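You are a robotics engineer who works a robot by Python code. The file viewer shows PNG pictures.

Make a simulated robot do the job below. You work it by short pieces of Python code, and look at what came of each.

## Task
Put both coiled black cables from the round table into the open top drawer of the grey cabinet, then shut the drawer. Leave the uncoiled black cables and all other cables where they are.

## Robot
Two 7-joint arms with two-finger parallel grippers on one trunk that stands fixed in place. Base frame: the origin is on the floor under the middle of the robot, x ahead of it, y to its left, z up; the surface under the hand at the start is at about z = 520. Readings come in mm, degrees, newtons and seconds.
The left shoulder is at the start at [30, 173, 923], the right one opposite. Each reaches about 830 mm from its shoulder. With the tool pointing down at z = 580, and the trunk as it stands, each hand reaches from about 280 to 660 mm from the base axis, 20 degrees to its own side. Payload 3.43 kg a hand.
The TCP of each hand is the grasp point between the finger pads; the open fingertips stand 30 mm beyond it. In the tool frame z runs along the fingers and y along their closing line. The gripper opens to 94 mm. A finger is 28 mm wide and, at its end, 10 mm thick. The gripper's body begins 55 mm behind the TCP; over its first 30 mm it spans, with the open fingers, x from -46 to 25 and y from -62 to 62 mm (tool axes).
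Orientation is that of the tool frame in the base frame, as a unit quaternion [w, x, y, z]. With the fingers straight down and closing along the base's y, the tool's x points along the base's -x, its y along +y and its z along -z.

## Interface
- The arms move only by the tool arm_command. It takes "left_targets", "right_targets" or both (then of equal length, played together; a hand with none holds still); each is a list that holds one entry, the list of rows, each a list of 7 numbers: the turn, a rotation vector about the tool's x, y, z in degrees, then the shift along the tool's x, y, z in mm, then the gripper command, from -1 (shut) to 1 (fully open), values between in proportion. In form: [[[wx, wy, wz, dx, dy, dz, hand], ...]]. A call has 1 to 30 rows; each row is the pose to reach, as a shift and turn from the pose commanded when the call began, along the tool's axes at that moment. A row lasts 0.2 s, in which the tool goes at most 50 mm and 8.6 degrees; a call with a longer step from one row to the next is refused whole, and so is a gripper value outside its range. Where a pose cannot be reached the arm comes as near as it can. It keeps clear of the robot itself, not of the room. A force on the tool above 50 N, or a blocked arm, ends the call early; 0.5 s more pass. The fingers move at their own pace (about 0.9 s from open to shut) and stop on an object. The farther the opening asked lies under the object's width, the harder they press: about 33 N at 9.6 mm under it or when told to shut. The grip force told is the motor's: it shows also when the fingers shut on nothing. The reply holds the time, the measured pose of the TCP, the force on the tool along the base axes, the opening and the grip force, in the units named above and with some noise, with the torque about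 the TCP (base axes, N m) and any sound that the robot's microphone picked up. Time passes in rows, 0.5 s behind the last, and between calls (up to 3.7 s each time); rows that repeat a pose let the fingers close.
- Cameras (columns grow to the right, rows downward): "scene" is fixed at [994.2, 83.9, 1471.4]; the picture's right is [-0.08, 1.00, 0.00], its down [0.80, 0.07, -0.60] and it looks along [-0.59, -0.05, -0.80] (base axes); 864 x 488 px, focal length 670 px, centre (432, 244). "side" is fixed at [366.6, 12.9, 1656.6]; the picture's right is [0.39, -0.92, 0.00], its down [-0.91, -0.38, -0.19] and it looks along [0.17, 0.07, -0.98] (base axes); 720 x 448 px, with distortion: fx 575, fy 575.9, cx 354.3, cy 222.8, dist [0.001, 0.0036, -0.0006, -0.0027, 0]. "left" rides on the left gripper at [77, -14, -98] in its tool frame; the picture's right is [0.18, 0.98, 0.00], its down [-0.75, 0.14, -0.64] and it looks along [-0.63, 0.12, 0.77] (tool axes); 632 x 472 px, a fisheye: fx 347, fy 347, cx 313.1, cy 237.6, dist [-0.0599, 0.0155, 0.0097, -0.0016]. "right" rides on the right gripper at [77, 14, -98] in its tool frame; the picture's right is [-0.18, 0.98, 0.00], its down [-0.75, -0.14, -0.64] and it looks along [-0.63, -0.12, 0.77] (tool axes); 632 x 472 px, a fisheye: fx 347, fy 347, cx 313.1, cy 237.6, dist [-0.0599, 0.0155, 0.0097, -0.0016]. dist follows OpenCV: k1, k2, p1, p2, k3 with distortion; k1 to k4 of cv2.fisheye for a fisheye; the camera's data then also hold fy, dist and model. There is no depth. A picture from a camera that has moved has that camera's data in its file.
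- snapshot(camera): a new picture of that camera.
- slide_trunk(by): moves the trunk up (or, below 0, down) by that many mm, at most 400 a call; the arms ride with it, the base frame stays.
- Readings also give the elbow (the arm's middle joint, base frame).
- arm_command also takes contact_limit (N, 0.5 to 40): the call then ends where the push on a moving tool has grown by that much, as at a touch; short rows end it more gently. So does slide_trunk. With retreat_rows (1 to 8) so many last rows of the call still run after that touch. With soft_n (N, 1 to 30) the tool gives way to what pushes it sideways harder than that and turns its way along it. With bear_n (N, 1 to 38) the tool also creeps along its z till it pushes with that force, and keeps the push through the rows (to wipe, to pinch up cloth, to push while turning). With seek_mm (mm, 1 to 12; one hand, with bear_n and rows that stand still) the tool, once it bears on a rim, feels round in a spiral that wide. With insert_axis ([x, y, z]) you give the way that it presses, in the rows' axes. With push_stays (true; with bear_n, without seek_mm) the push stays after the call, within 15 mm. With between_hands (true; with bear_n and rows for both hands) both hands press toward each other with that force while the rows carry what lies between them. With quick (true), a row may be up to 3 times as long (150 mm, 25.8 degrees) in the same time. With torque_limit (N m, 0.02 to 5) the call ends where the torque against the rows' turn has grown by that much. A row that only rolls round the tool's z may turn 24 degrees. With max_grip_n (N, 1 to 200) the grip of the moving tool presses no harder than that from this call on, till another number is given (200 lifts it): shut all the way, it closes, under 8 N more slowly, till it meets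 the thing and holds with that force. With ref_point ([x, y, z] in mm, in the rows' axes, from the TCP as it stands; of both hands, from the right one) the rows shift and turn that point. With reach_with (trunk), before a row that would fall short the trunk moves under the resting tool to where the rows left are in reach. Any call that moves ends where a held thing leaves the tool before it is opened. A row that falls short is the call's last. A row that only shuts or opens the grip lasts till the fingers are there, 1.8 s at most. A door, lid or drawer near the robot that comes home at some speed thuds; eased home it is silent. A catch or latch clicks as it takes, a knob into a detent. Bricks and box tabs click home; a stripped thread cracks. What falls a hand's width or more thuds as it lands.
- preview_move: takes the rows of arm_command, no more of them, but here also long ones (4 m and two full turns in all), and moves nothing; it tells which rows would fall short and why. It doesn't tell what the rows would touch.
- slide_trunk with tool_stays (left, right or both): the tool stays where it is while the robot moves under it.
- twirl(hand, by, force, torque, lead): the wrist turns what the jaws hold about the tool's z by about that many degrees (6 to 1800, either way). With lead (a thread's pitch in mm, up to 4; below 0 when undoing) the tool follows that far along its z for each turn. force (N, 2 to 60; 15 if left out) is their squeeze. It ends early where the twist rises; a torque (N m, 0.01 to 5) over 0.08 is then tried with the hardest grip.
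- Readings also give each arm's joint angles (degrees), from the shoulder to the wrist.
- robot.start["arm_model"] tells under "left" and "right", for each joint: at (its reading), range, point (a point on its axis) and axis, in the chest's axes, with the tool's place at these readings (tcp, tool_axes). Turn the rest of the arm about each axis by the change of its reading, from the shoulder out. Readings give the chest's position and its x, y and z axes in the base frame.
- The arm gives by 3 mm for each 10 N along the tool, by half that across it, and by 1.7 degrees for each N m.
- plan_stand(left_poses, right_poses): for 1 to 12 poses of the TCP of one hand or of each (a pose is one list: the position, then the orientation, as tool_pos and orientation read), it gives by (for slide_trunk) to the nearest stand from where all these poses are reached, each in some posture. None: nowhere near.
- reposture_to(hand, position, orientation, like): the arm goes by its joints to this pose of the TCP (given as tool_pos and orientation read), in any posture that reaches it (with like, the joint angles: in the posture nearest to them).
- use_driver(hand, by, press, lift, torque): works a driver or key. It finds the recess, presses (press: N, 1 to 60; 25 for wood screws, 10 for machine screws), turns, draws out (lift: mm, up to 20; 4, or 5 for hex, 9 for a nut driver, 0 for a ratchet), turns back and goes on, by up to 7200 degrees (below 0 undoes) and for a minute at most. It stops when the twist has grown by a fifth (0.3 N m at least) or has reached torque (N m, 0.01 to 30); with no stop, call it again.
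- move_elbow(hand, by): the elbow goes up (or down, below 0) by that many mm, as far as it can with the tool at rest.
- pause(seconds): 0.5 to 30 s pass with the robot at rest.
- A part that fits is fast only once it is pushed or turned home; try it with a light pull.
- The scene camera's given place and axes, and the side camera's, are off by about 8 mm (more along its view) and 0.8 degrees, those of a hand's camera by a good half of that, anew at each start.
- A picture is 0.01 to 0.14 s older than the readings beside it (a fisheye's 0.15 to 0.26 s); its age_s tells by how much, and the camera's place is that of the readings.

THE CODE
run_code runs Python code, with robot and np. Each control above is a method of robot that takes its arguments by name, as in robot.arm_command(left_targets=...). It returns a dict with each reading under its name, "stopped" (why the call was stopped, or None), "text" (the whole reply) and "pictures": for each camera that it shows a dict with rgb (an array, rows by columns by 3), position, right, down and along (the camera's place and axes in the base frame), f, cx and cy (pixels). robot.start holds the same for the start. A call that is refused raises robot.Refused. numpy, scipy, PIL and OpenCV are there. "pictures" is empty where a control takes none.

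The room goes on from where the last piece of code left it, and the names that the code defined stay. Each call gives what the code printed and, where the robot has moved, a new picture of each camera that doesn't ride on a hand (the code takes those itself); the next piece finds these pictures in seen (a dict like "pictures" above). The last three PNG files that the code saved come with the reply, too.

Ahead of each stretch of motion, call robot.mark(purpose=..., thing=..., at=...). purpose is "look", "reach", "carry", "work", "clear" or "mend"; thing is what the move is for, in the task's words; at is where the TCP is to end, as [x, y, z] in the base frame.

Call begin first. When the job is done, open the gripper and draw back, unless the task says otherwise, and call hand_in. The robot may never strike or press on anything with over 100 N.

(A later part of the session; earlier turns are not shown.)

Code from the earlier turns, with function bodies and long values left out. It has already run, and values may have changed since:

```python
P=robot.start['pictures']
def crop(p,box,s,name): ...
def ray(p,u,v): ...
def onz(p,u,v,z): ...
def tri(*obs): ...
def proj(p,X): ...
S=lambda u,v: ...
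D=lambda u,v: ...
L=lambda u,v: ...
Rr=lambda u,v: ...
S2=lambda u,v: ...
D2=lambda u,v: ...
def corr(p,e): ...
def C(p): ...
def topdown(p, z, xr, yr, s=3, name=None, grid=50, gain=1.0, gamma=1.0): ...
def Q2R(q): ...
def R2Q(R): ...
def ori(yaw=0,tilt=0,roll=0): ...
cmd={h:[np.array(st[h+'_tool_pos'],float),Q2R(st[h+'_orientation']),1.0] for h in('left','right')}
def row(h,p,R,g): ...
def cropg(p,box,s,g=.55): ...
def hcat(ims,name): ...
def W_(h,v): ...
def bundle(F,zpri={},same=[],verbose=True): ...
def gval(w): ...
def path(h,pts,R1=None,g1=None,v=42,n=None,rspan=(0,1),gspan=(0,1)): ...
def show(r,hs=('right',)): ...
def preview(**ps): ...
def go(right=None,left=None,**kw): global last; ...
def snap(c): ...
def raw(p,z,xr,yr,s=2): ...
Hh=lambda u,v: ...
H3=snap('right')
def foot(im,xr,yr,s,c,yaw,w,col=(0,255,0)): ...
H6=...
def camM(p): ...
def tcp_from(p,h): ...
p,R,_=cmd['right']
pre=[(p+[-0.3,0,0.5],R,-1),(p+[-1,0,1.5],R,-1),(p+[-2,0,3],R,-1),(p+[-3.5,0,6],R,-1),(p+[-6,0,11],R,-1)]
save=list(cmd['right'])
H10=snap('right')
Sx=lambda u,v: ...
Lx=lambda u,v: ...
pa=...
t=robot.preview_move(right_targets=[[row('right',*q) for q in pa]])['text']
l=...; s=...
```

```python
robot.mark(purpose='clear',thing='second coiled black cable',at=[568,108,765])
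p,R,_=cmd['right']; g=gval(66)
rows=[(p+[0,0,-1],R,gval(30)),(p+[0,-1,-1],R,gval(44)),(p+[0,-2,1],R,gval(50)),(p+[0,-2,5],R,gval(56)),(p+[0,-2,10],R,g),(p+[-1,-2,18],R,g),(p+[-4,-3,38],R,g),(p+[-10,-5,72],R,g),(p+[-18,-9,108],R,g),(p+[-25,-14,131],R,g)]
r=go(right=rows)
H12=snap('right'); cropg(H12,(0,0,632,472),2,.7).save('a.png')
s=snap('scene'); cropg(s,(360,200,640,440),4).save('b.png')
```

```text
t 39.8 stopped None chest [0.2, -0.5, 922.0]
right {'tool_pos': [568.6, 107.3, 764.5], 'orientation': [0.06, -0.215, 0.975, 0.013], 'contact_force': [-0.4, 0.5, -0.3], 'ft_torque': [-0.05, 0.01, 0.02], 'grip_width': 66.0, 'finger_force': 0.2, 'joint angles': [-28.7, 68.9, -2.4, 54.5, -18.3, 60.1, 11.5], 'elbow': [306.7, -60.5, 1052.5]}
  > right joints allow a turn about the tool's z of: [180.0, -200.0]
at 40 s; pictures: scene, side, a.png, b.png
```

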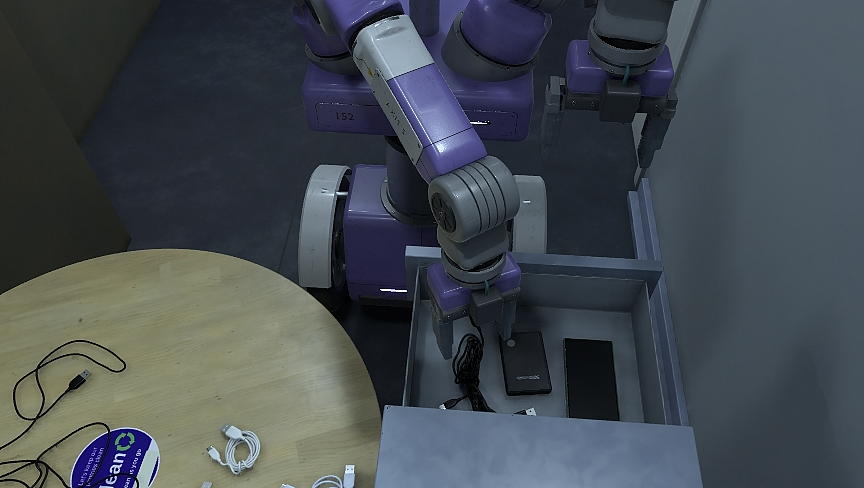

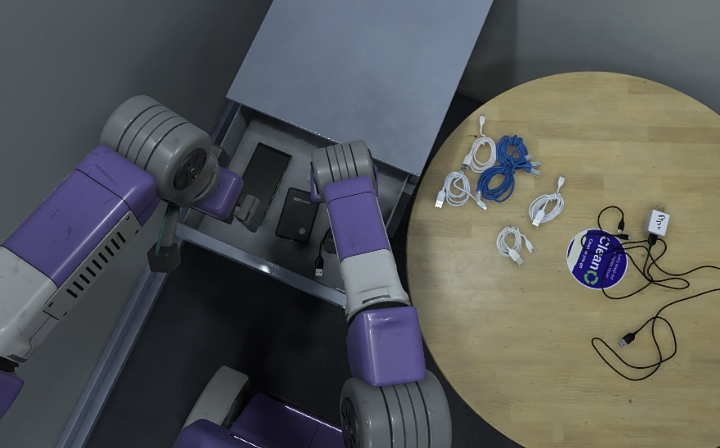

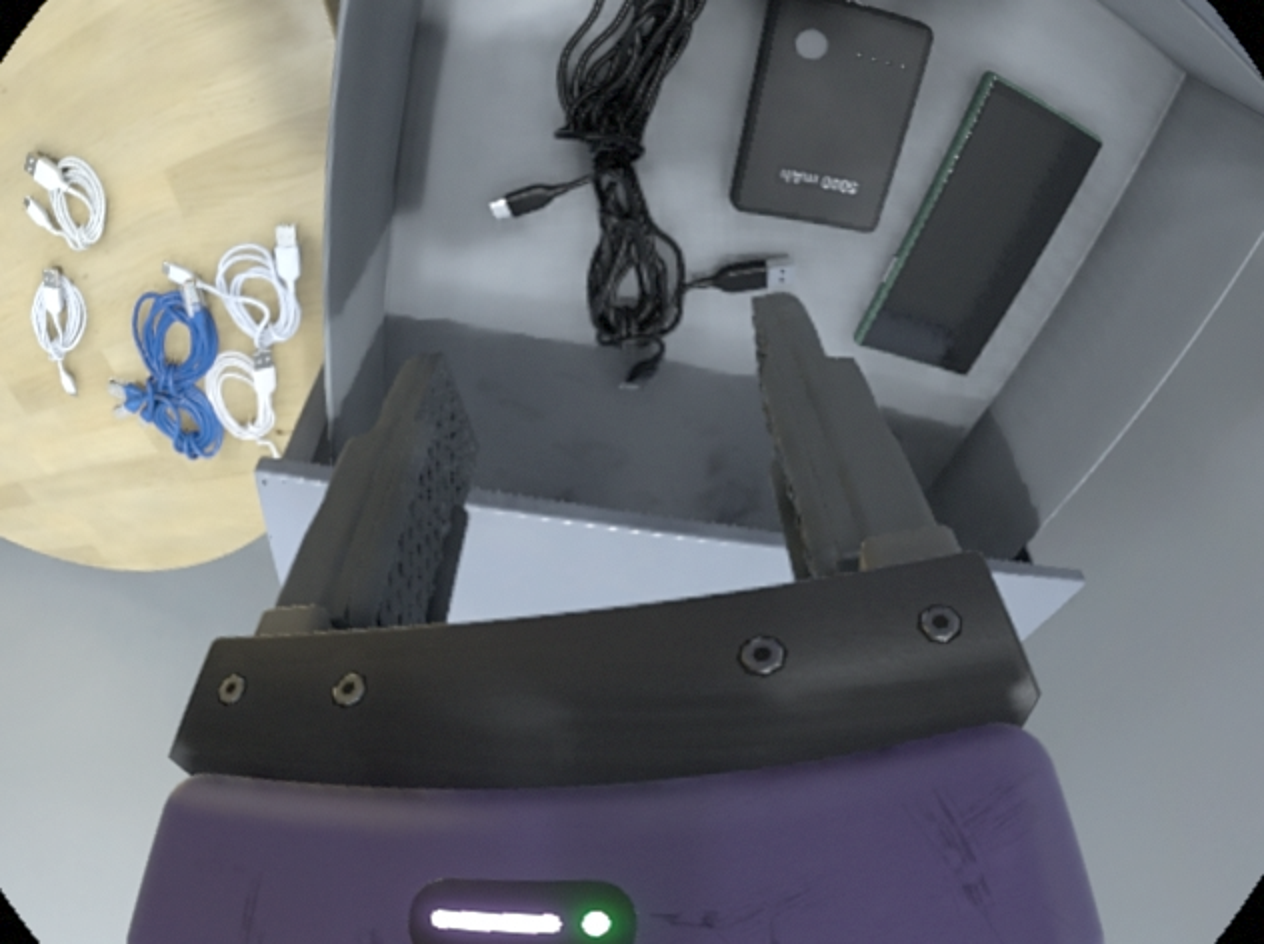

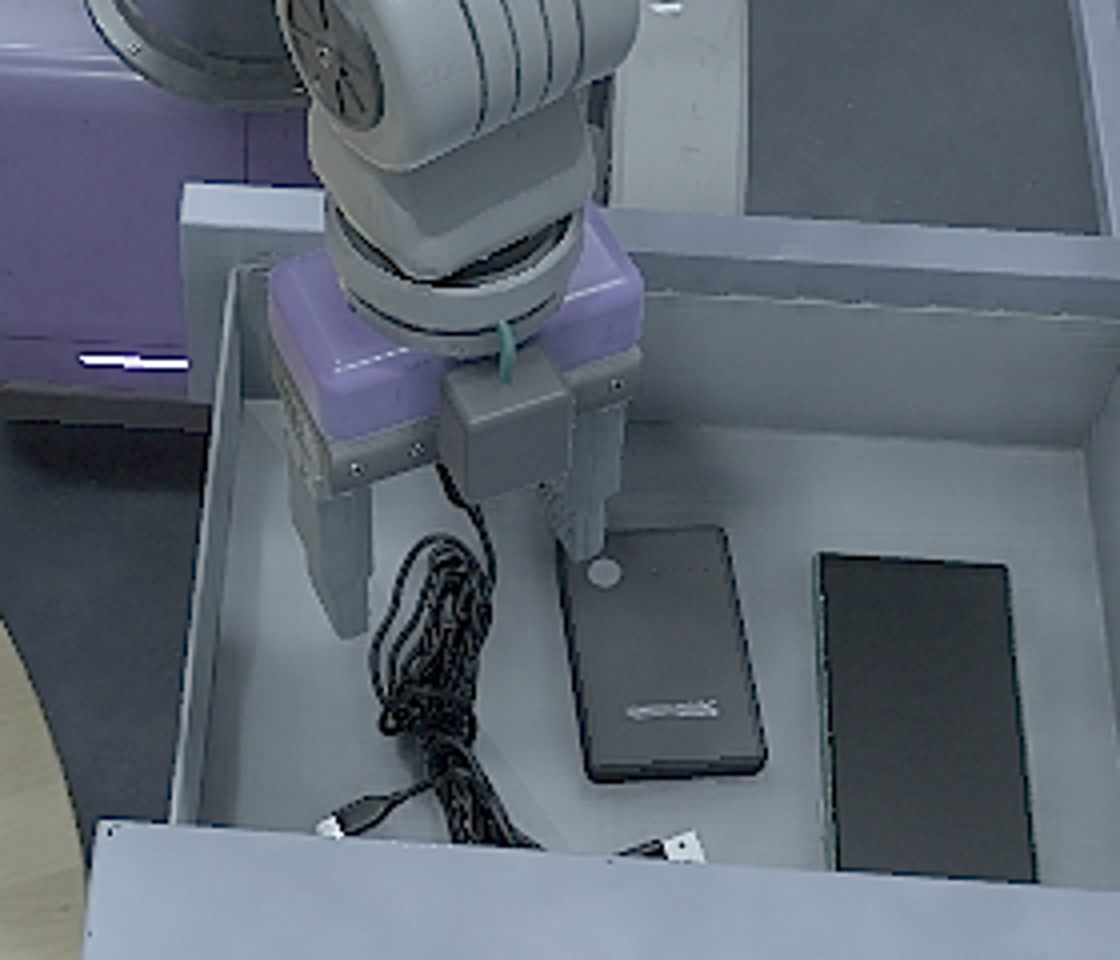

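```python
print('skirting',[onz(C(P['scene']),u,v,z).round() for u,v,z in[(628,192,0),(648,180,80),(690,425,80)]])
RL=ori(0,15)
n=13
pr=path('right',[(520,-40,810),(450,-150,830)],ori(0,0),1.0,n=n)
pl=path('left',[(365,225,880),(352,192,760),(358,187,682)],RL,1.0,n=n)
print(np.c_[np.array([q[0] for q in pr]),np.array([q[0] for q in pl])].round())
t=robot.preview_move(right_targets=[[row('right',*q) for q in pr]],left_targets=[[row('left',*q) for q in pl]])['text']; print(t)
t2=robot.preview_move(right_targets=[[row('right',*q) for q in pr+pr[-1:]]],left_targets=[[row('left',*q) for q in pl+[((640,187,682),RL,1)]]])['text']; print(t2)
if 'every row is in reach' in t and 'every row is in reach' in t2:
    robot.mark(purpose='reach',thing='top drawer of the grey cabinet',at=[358,187,682])
    r=go(right=pr,left=pl)
    L1=snap('left'); cropg(L1,(0,0,632,472),2,.7).save('a.png')
    H13=snap('right'); cropg(H13,(0,0,632,472),2,.8).save('b.png')
    cropg(snap('side'),(200,100,440,330),5).save('c.png')
```

```text
skirting [array([-367.,  562.,    0.]), array([-342.,  597.,   80.]), array([376., 598.,  80.])]
[[ 567.  103.  766.  445.  228.  966.]
 [ 562.   90.  771.  434.  227.  954.]
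 [ 554.   67.  777.  416.  226.  933.]
 [ 544.   41.  785.  397.  224.  907.]
 [ 534.   15.  792.  380.  221.  881.]
 [ 523.  -11.  799.  367.  216.  853.]
 [ 512.  -37.  805.  359.  209.  824.]
 [ 500.  -62.  811.  356.  202.  793.]
 [ 487.  -87.  817.  355.  196.  762.]
 [ 473. -112.  823.  355.  192.  731.]
 [ 460. -133.  827.  357.  189.  704.]
 [ 453. -146.  829.  358.  187.  687.]
 [ 450. -150.  830.  358.  187.  682.]]
every row is in reach
every row is in reach
t 43.1 stopped None chest [-0.1, -0.4, 922.3]
right {'tool_pos': [449.5, -148.6, 828.4], 'orientation': [0.0, 0.001, 1.0, 0.002], 'contact_force': [-0.7, 0.0, -1.4], 'ft_torque': [0.02, 0.02, 0.02], 'grip_width': 93.8, 'finger_force': 0.0, 'joint angles': [-18.4, 28.0, -13.2, 104.8, -17.6, 51.6, 18.0], 'elbow': [207.7, -219.3, 1193.3]}
left {'tool_pos': [357.0, 186.4, 682.0], 'orientation': [0.13, -0.001, 0.991, 0.0], 'contact_force': [-0.2, 0.3, 0.3], 'ft_torque': [0.01, 0.02, -0.03], 'grip_width': 94.0, 'finger_force': 0.1, 'joint angles': [-1.1, 32.3, -7.5, 140.5, -124.4, 17.2, 116.3], 'elbow': [231.0, 261.5, 1159.1]}
  > left joints allow a turn about the tool's z of: [330.0, -70.0]
  > right joints allow a turn about the tool's z of: [220.0, -210.0]
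at 43 s; pictures: scene, side, a.png, b.png, c.png
```

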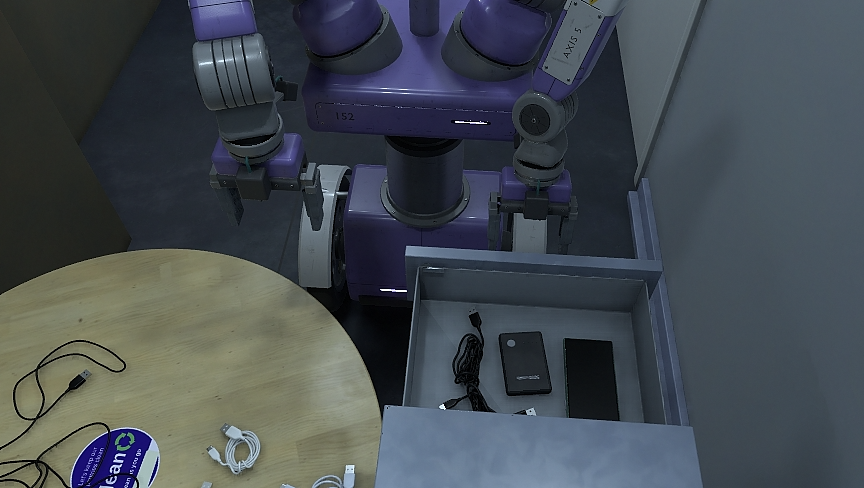

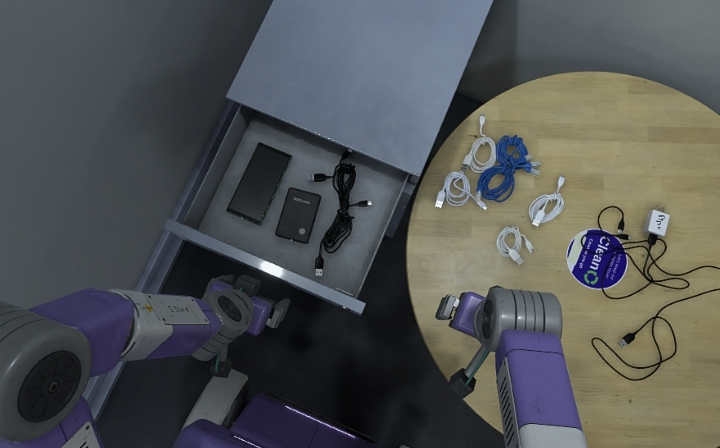

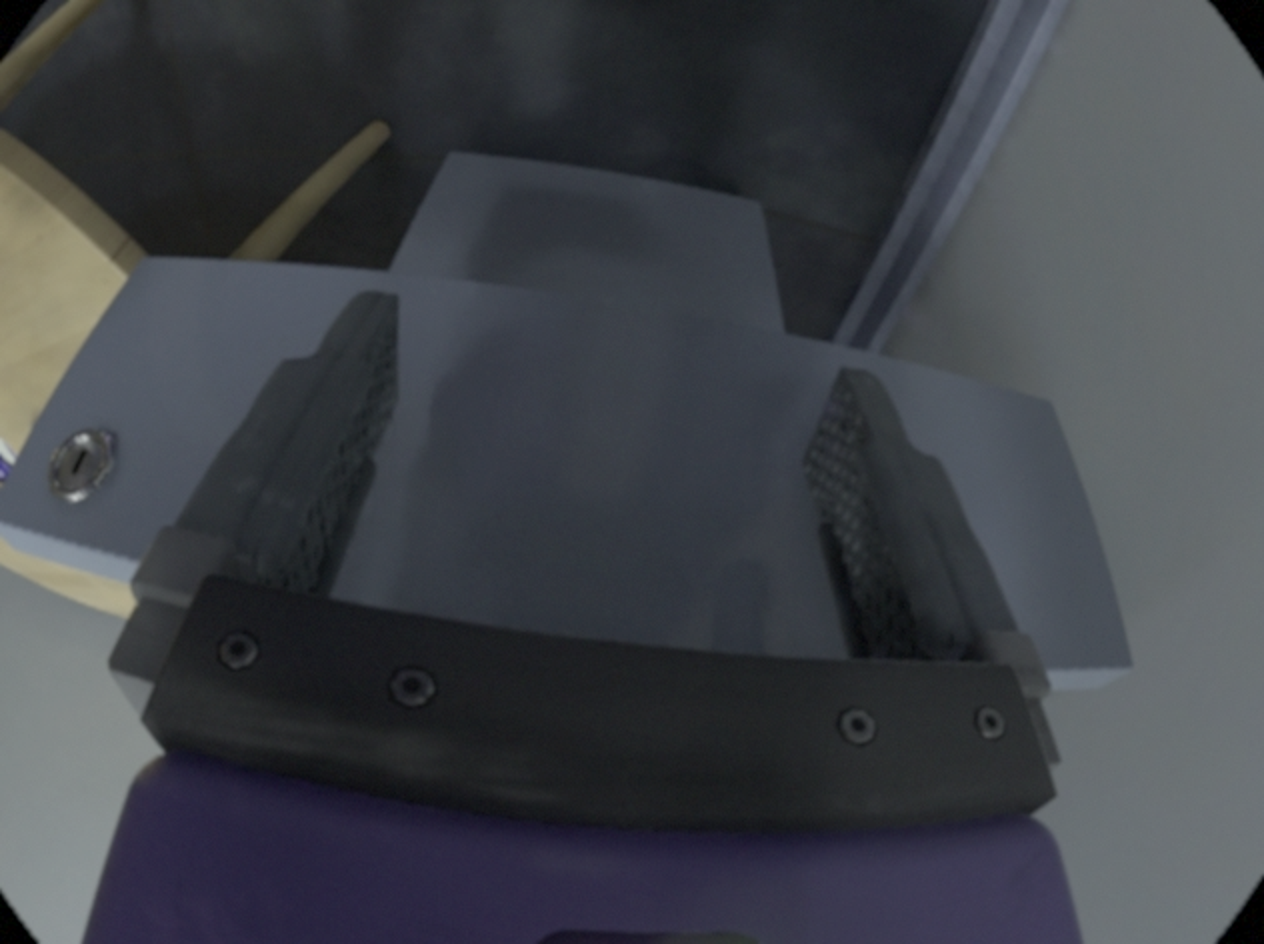

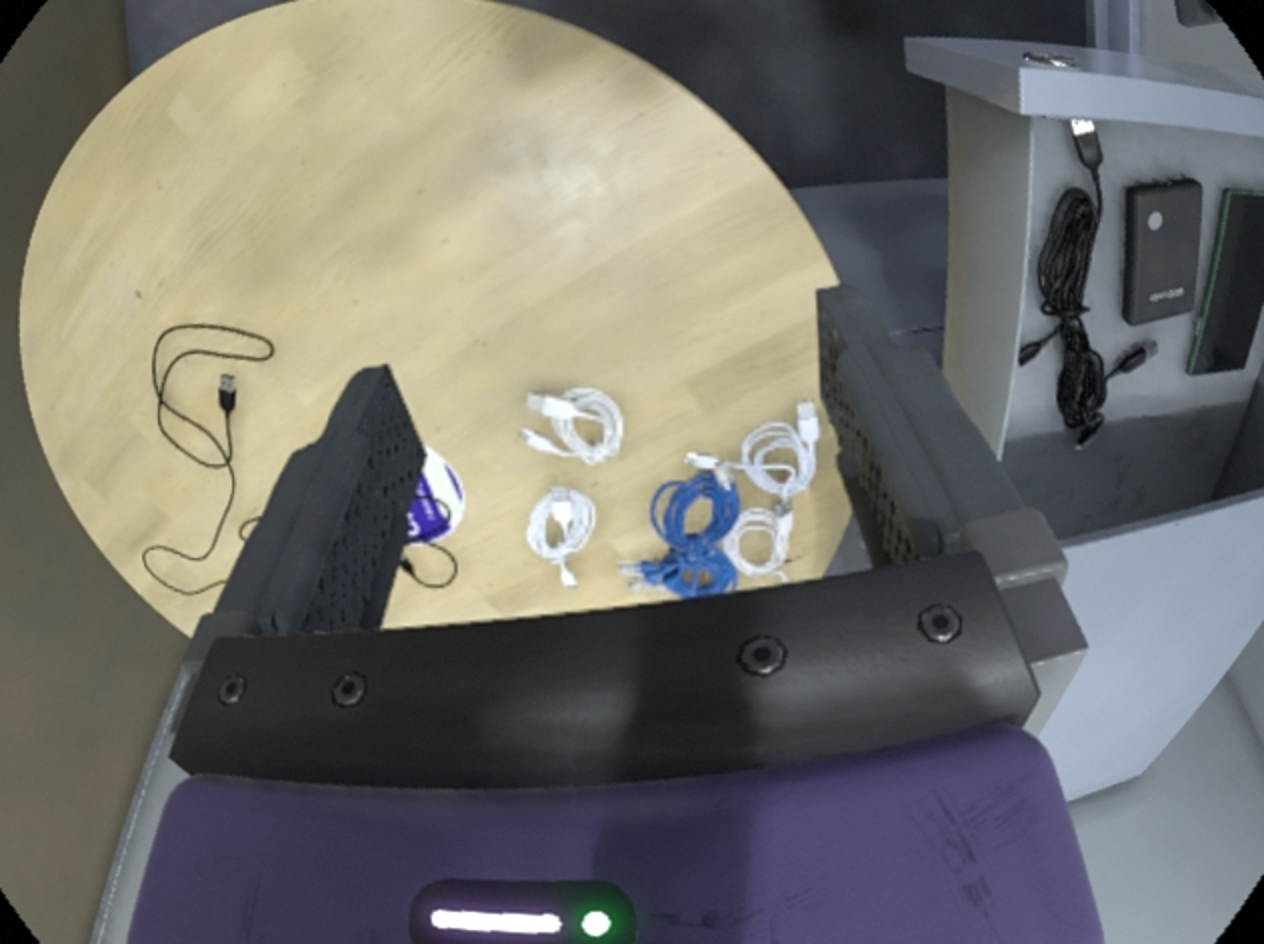

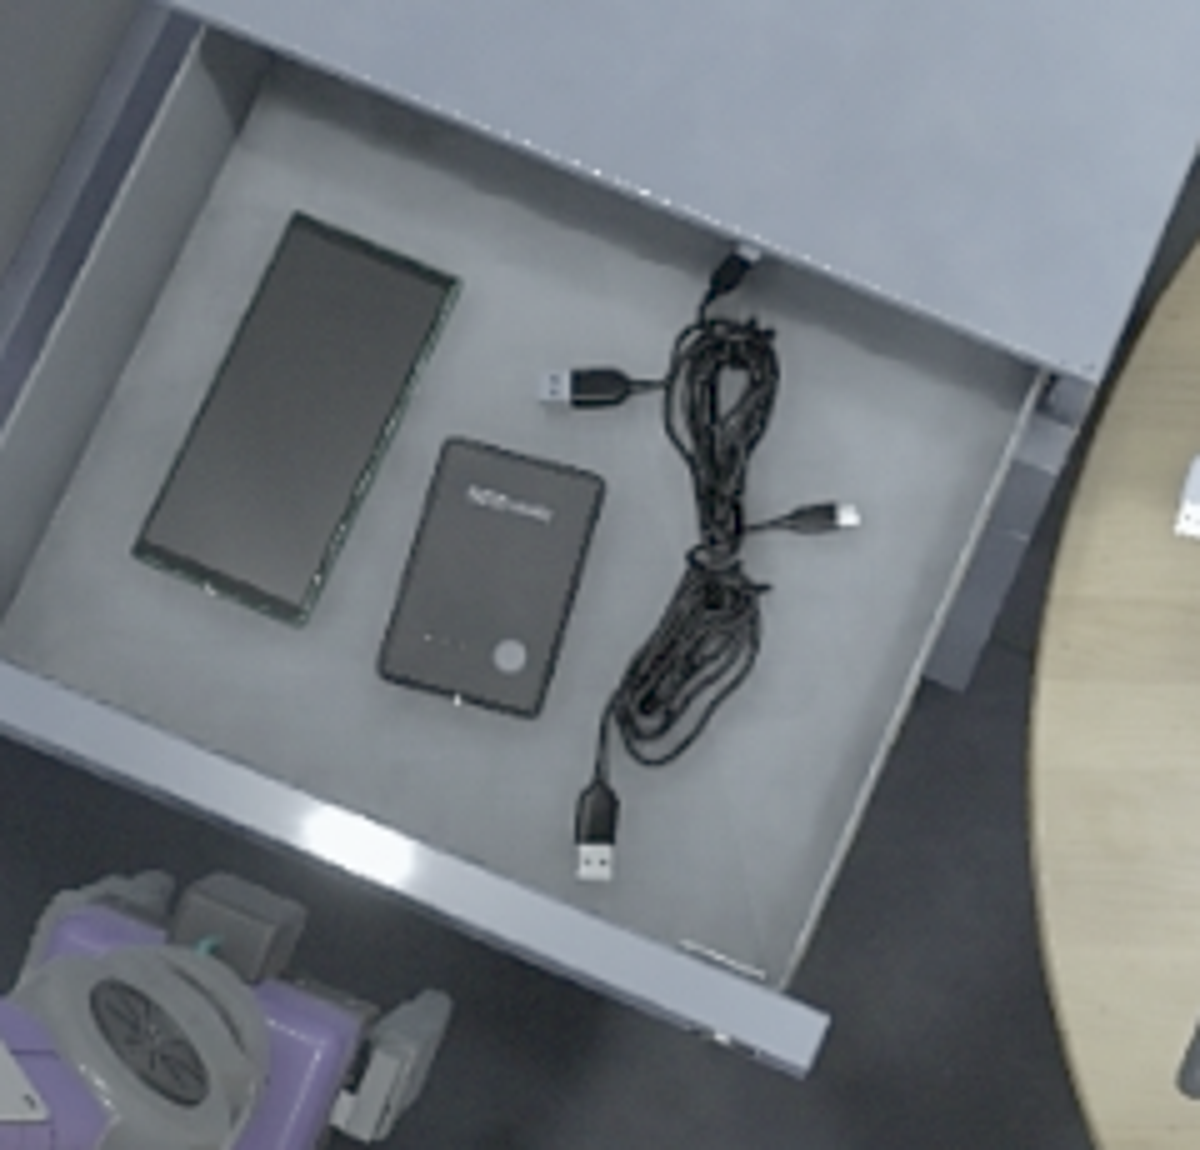

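```python
steps=np.array([4,7,7,6,6,7,8,9,10,12,14,16,17,17,17,17,16,15,13,11,9,7,5,4,2],float)
xs=358+np.cumsum(steps); print(xs)
pl=[(np.array([x,187,682.]),RL,1.0) for x in xs]
t=robot.preview_move(left_targets=[[row('left',*q) for q in pl]])['text']; print(t)
if 'every row is in reach' in t:
    robot.mark(purpose='work',thing='top drawer of the grey cabinet',at=[631,187,682])
    r=go(left=pl)
    cropg(snap('left'),(0,0,632,472),2,.7).save('a.png')
    H14=snap('right'); cropg(H14,(380,100,632,330),4,.7).save('b.png')
    cropg(snap('side'),(200,60,440,260),5).save('c.png')
```

```text
[362. 369. 376. 382. 388. 395. 403. 412. 422. 434. 448. 464. 481. 498.
 515. 532. 548. 563. 576. 587. 596. 603. 608. 612. 614.]
every row is in reach
t 48.5 stopped None chest [-0.0, -0.6, 922.1]
left {'tool_pos': [612.9, 185.0, 681.6], 'orientation': [0.128, 0.0, 0.992, -0.001], 'contact_force': [-1.6, 0.1, -0.6], 'ft_torque': [0.01, 0.07, -0.07], 'grip_width': 94.0, 'finger_force': 0.1, 'joint angles': [-28.1, 74.6, -60.5, 75.9, -122.3, -42.9, 143.6], 'elbow': [323.5, 83.8, 1029.7]}
  > left joints allow a turn about the tool's z of: [340.0, -30.0]
at 48 s; pictures: scene, side, a.png, b.png, c.png
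```

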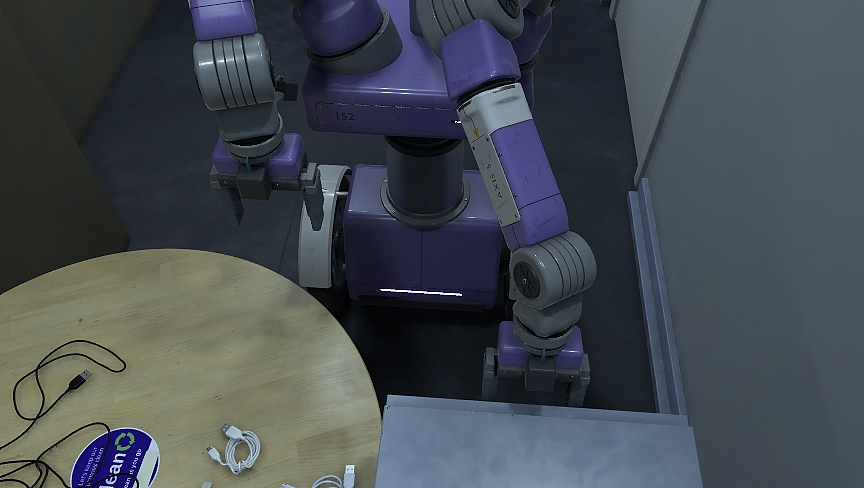

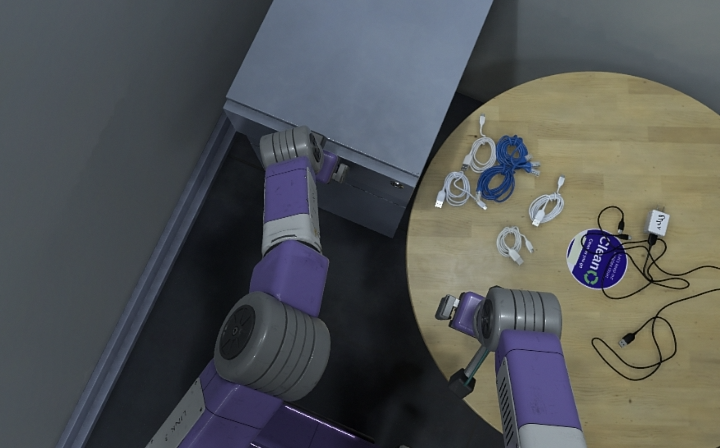

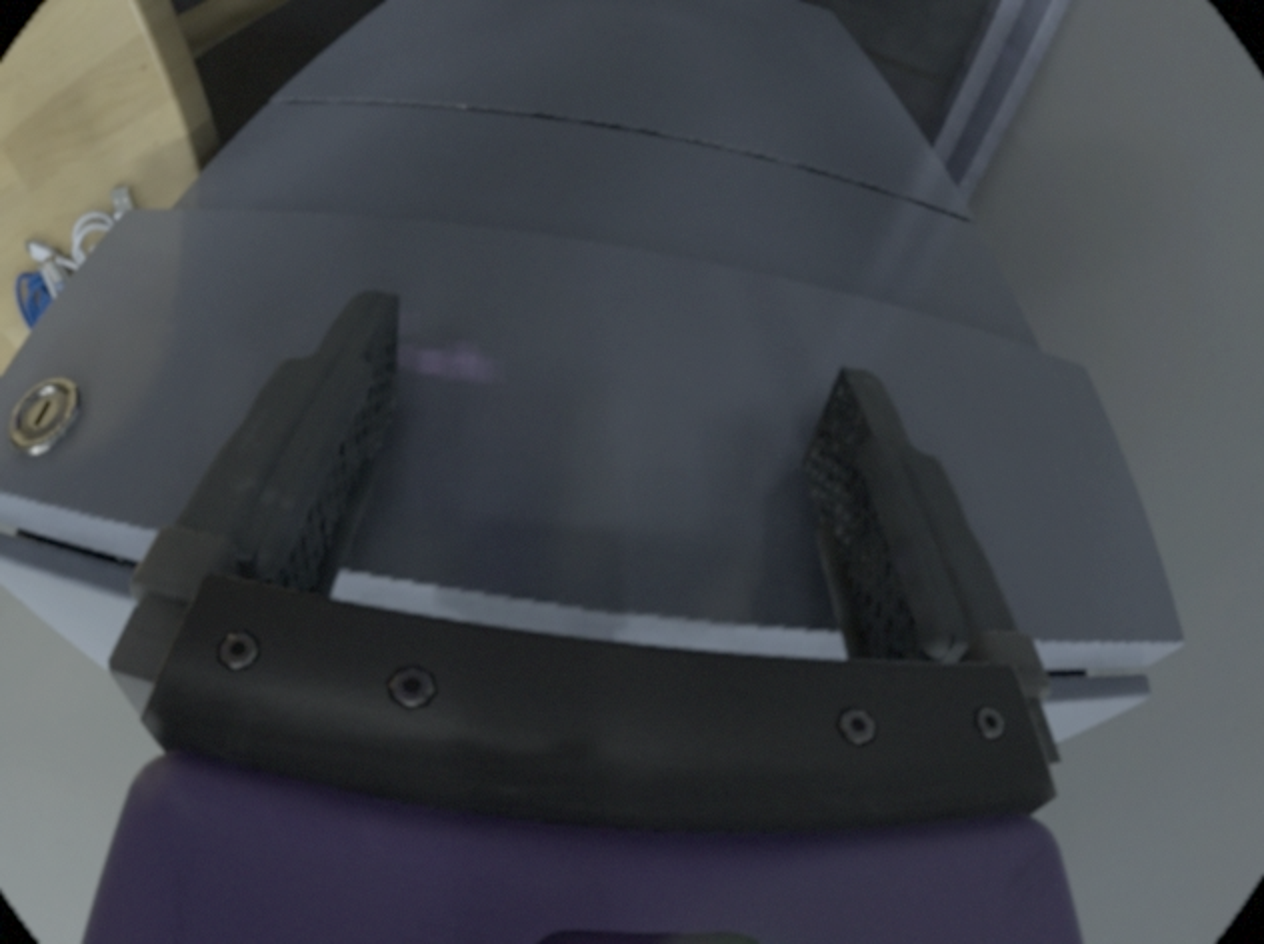

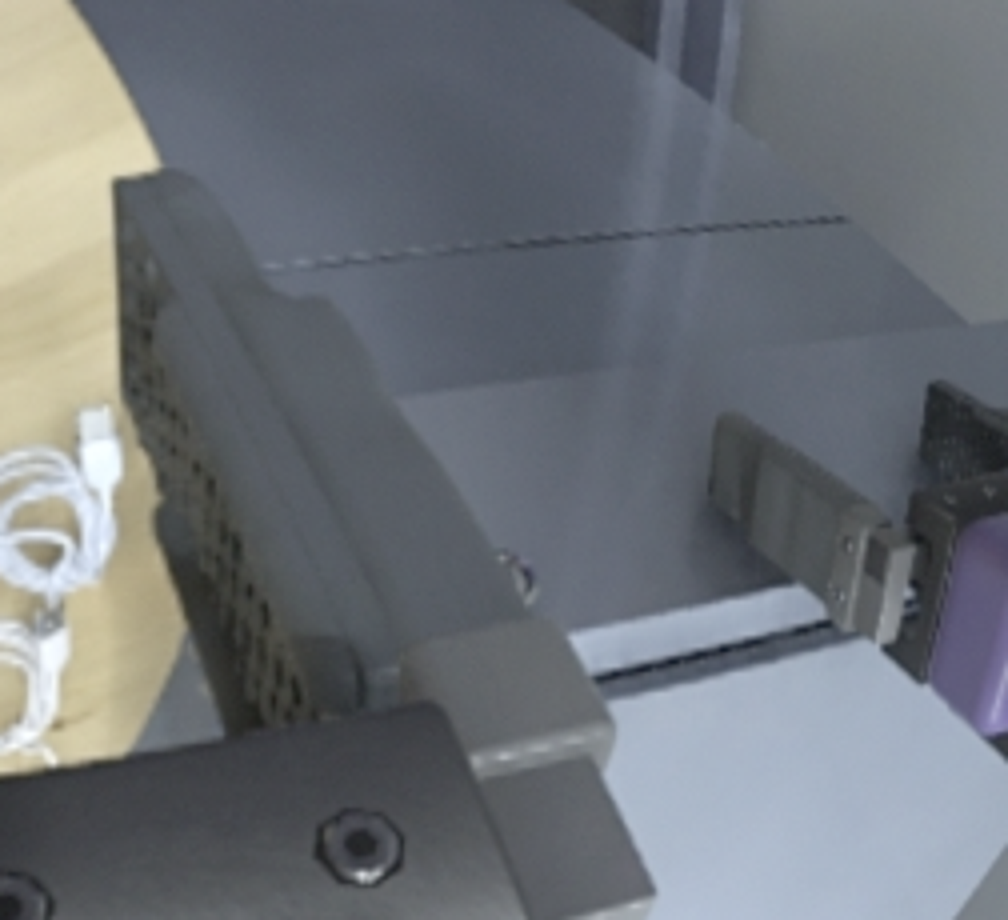

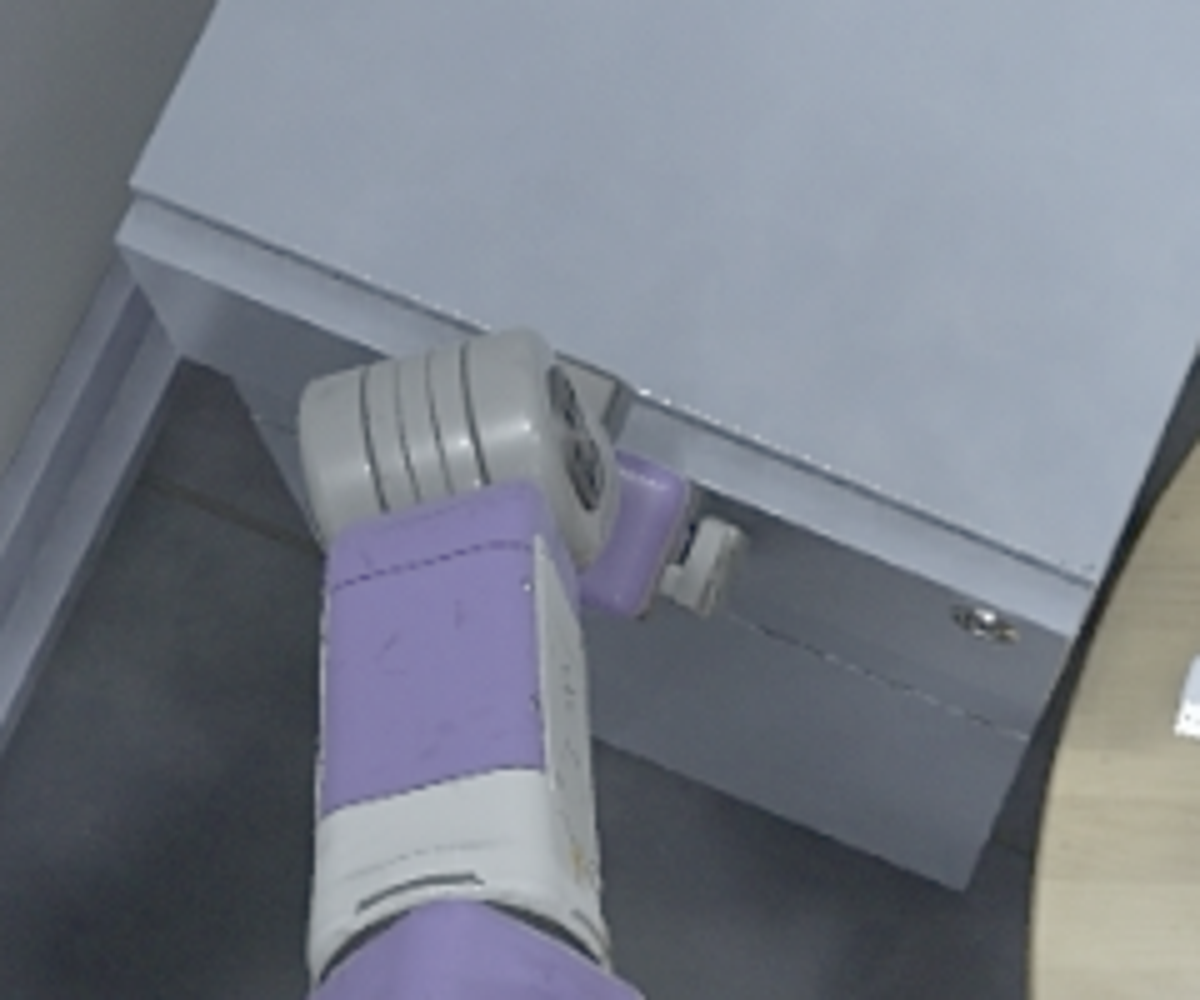

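```python
xs=614+np.cumsum([3,3,3,3,2,2,2,2,2,2,2,2])
pl=[(np.array([x,187,682.]),RL,1.0) for x in xs]
robot.mark(purpose='work',thing='top drawer of the grey cabinet',at=[633,186,682])
r=go(left=pl,contact_limit=14)
cropg(snap('left'),(0,0,632,472),2,.7).save('a.png')
H14=snap('right'); cropg(H14,(380,100,632,330),4,.7).save('b.png')
cropg(snap('side'),(200,60,440,260),5).save('c.png')
```

```text
t 51.3 stopped stopped in row 11 (left hand): the force on the tool changed by as much as was asked; the commanded pose now lies on the row's line, as far along as the tool got chest [-0.1, -0.6, 922.1]
left {'tool_pos': [631.8, 188.5, 682.8], 'orientation': [0.123, 0.0, 0.992, 0.001], 'contact_force': [-2.9, 0.1, -0.7], 'ft_torque': [-0.06, 0.06, 0.04], 'grip_width': 94.0, 'finger_force': 0.0, 'joint angles': [-25.7, 77.4, -62.1, 68.4, -123.6, -47.0, 147.7], 'elbow': [332.0, 89.0, 1009.7]}
  > left joints allow a turn about the tool's z of: [340.0, -30.0]
  > heard: click
  > stopped in row 11 (left hand): the force on the tool changed by as much as was asked; the commanded pose now lies on the row's line, as far along as the tool got
at 51 s; pictures: scene, side, a.png, b.png, c.png
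```

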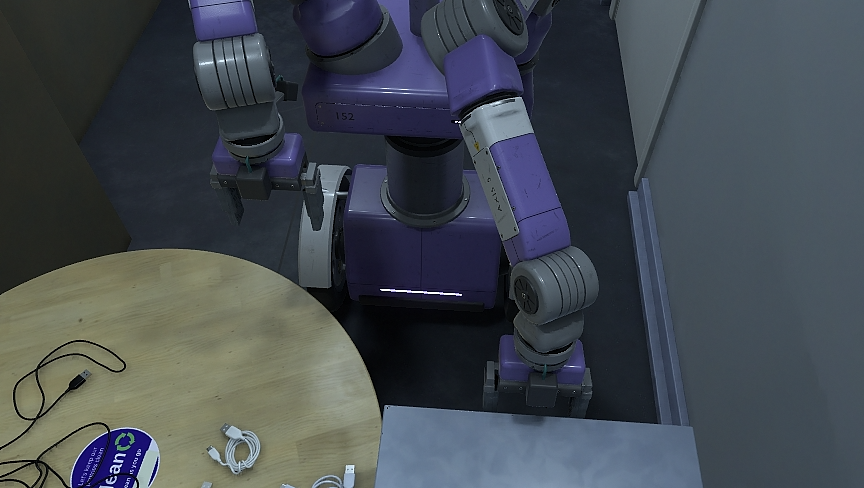

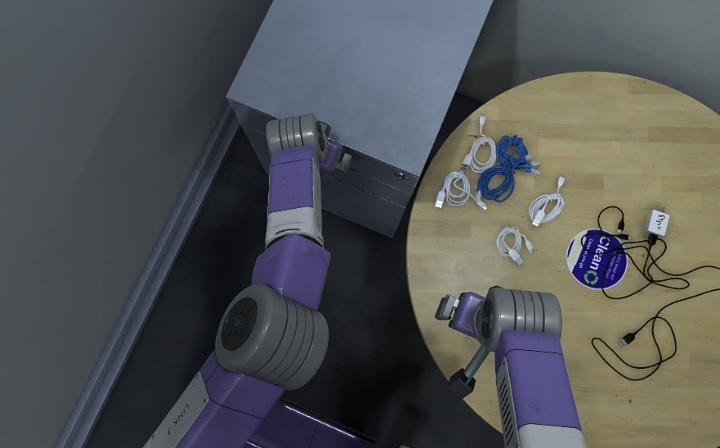

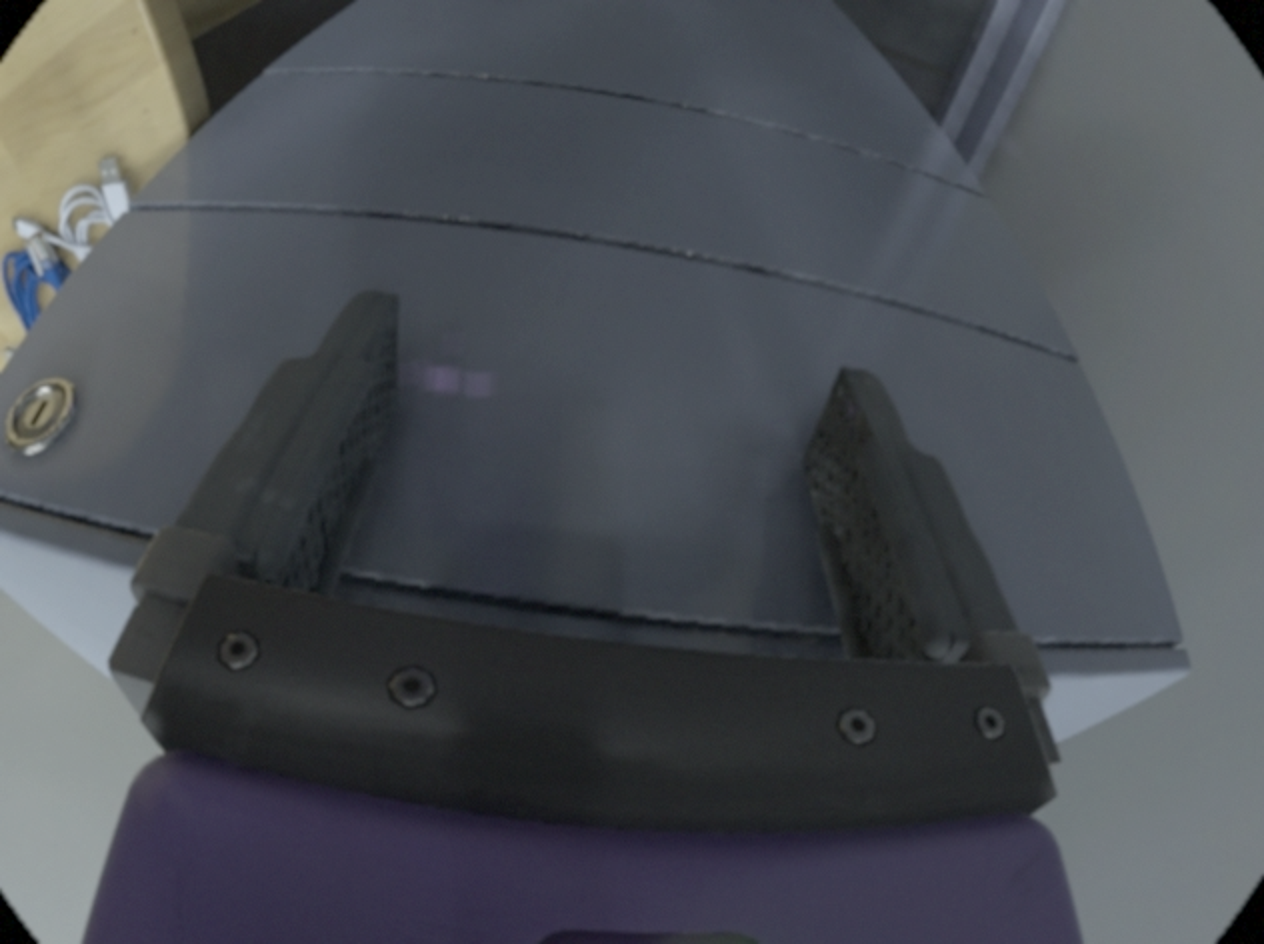

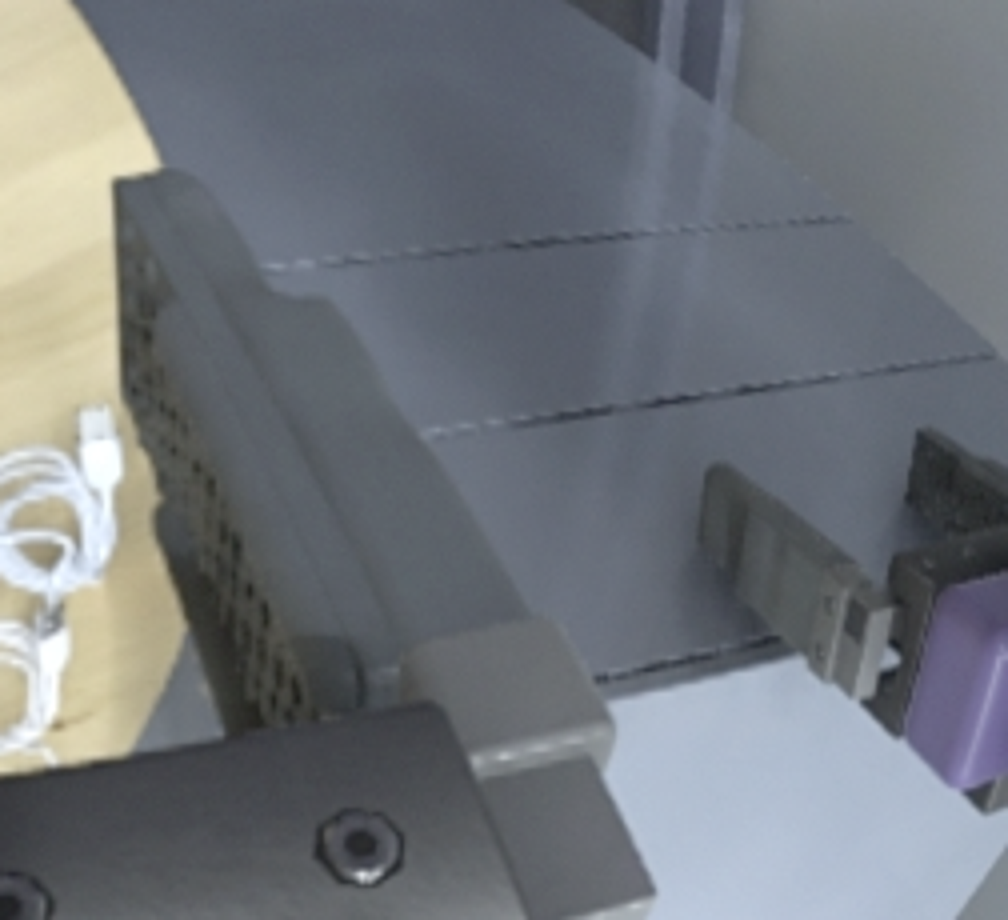

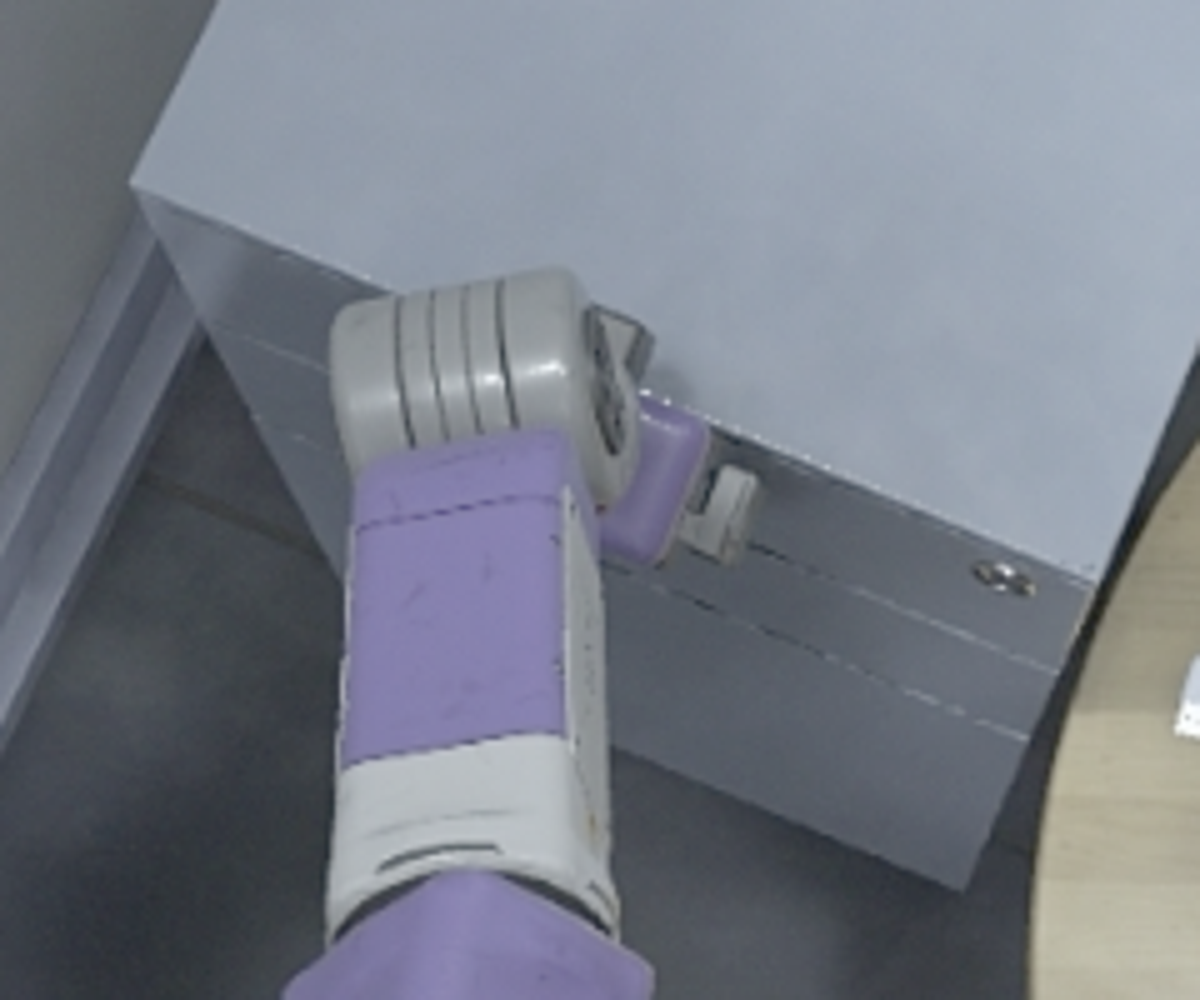

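```python
pl=path('left',[(570,192,695),(520,205,790)],None,1.0,v=36)
t=robot.preview_move(left_targets=[[row('left',*q) for q in pl]])['text']; print(t)
if 'every row is in reach' in t:
    robot.mark(purpose='clear',thing='top drawer of the grey cabinet',at=[520,205,790])
    r=go(left=pl)
    cropg(snap('left'),(0,0,632,472),2,.7).save('a.png')
    cropg(snap('right'),(380,100,632,330),4,.7).save('b.png')
    hcat([cropg(P['side'],(420,90,720,400),2.5,.8),cropg(snap('side'),(420,90,720,400),2.5,.8)],'c.png')
```

```text
every row is in reach
t 52.8 stopped None chest [-0.1, -0.5, 921.5]
left {'tool_pos': [518.7, 201.6, 788.4], 'orientation': [0.131, 0.0, 0.991, 0.0], 'contact_force': [-0.3, 0.4, 0.5], 'ft_torque': [0.04, -0.02, 0.03], 'grip_width': 94.0, 'finger_force': 0.0, 'joint angles': [-45.2, 55.3, -69.8, 103.2, -127.0, -41.3, 135.5], 'elbow': [245.3, 75.1, 1144.7]}
  > left joints allow a turn about the tool's z of: [330.0, -50.0]
at 53 s; pictures: scene, side, a.png, b.png, c.png
```

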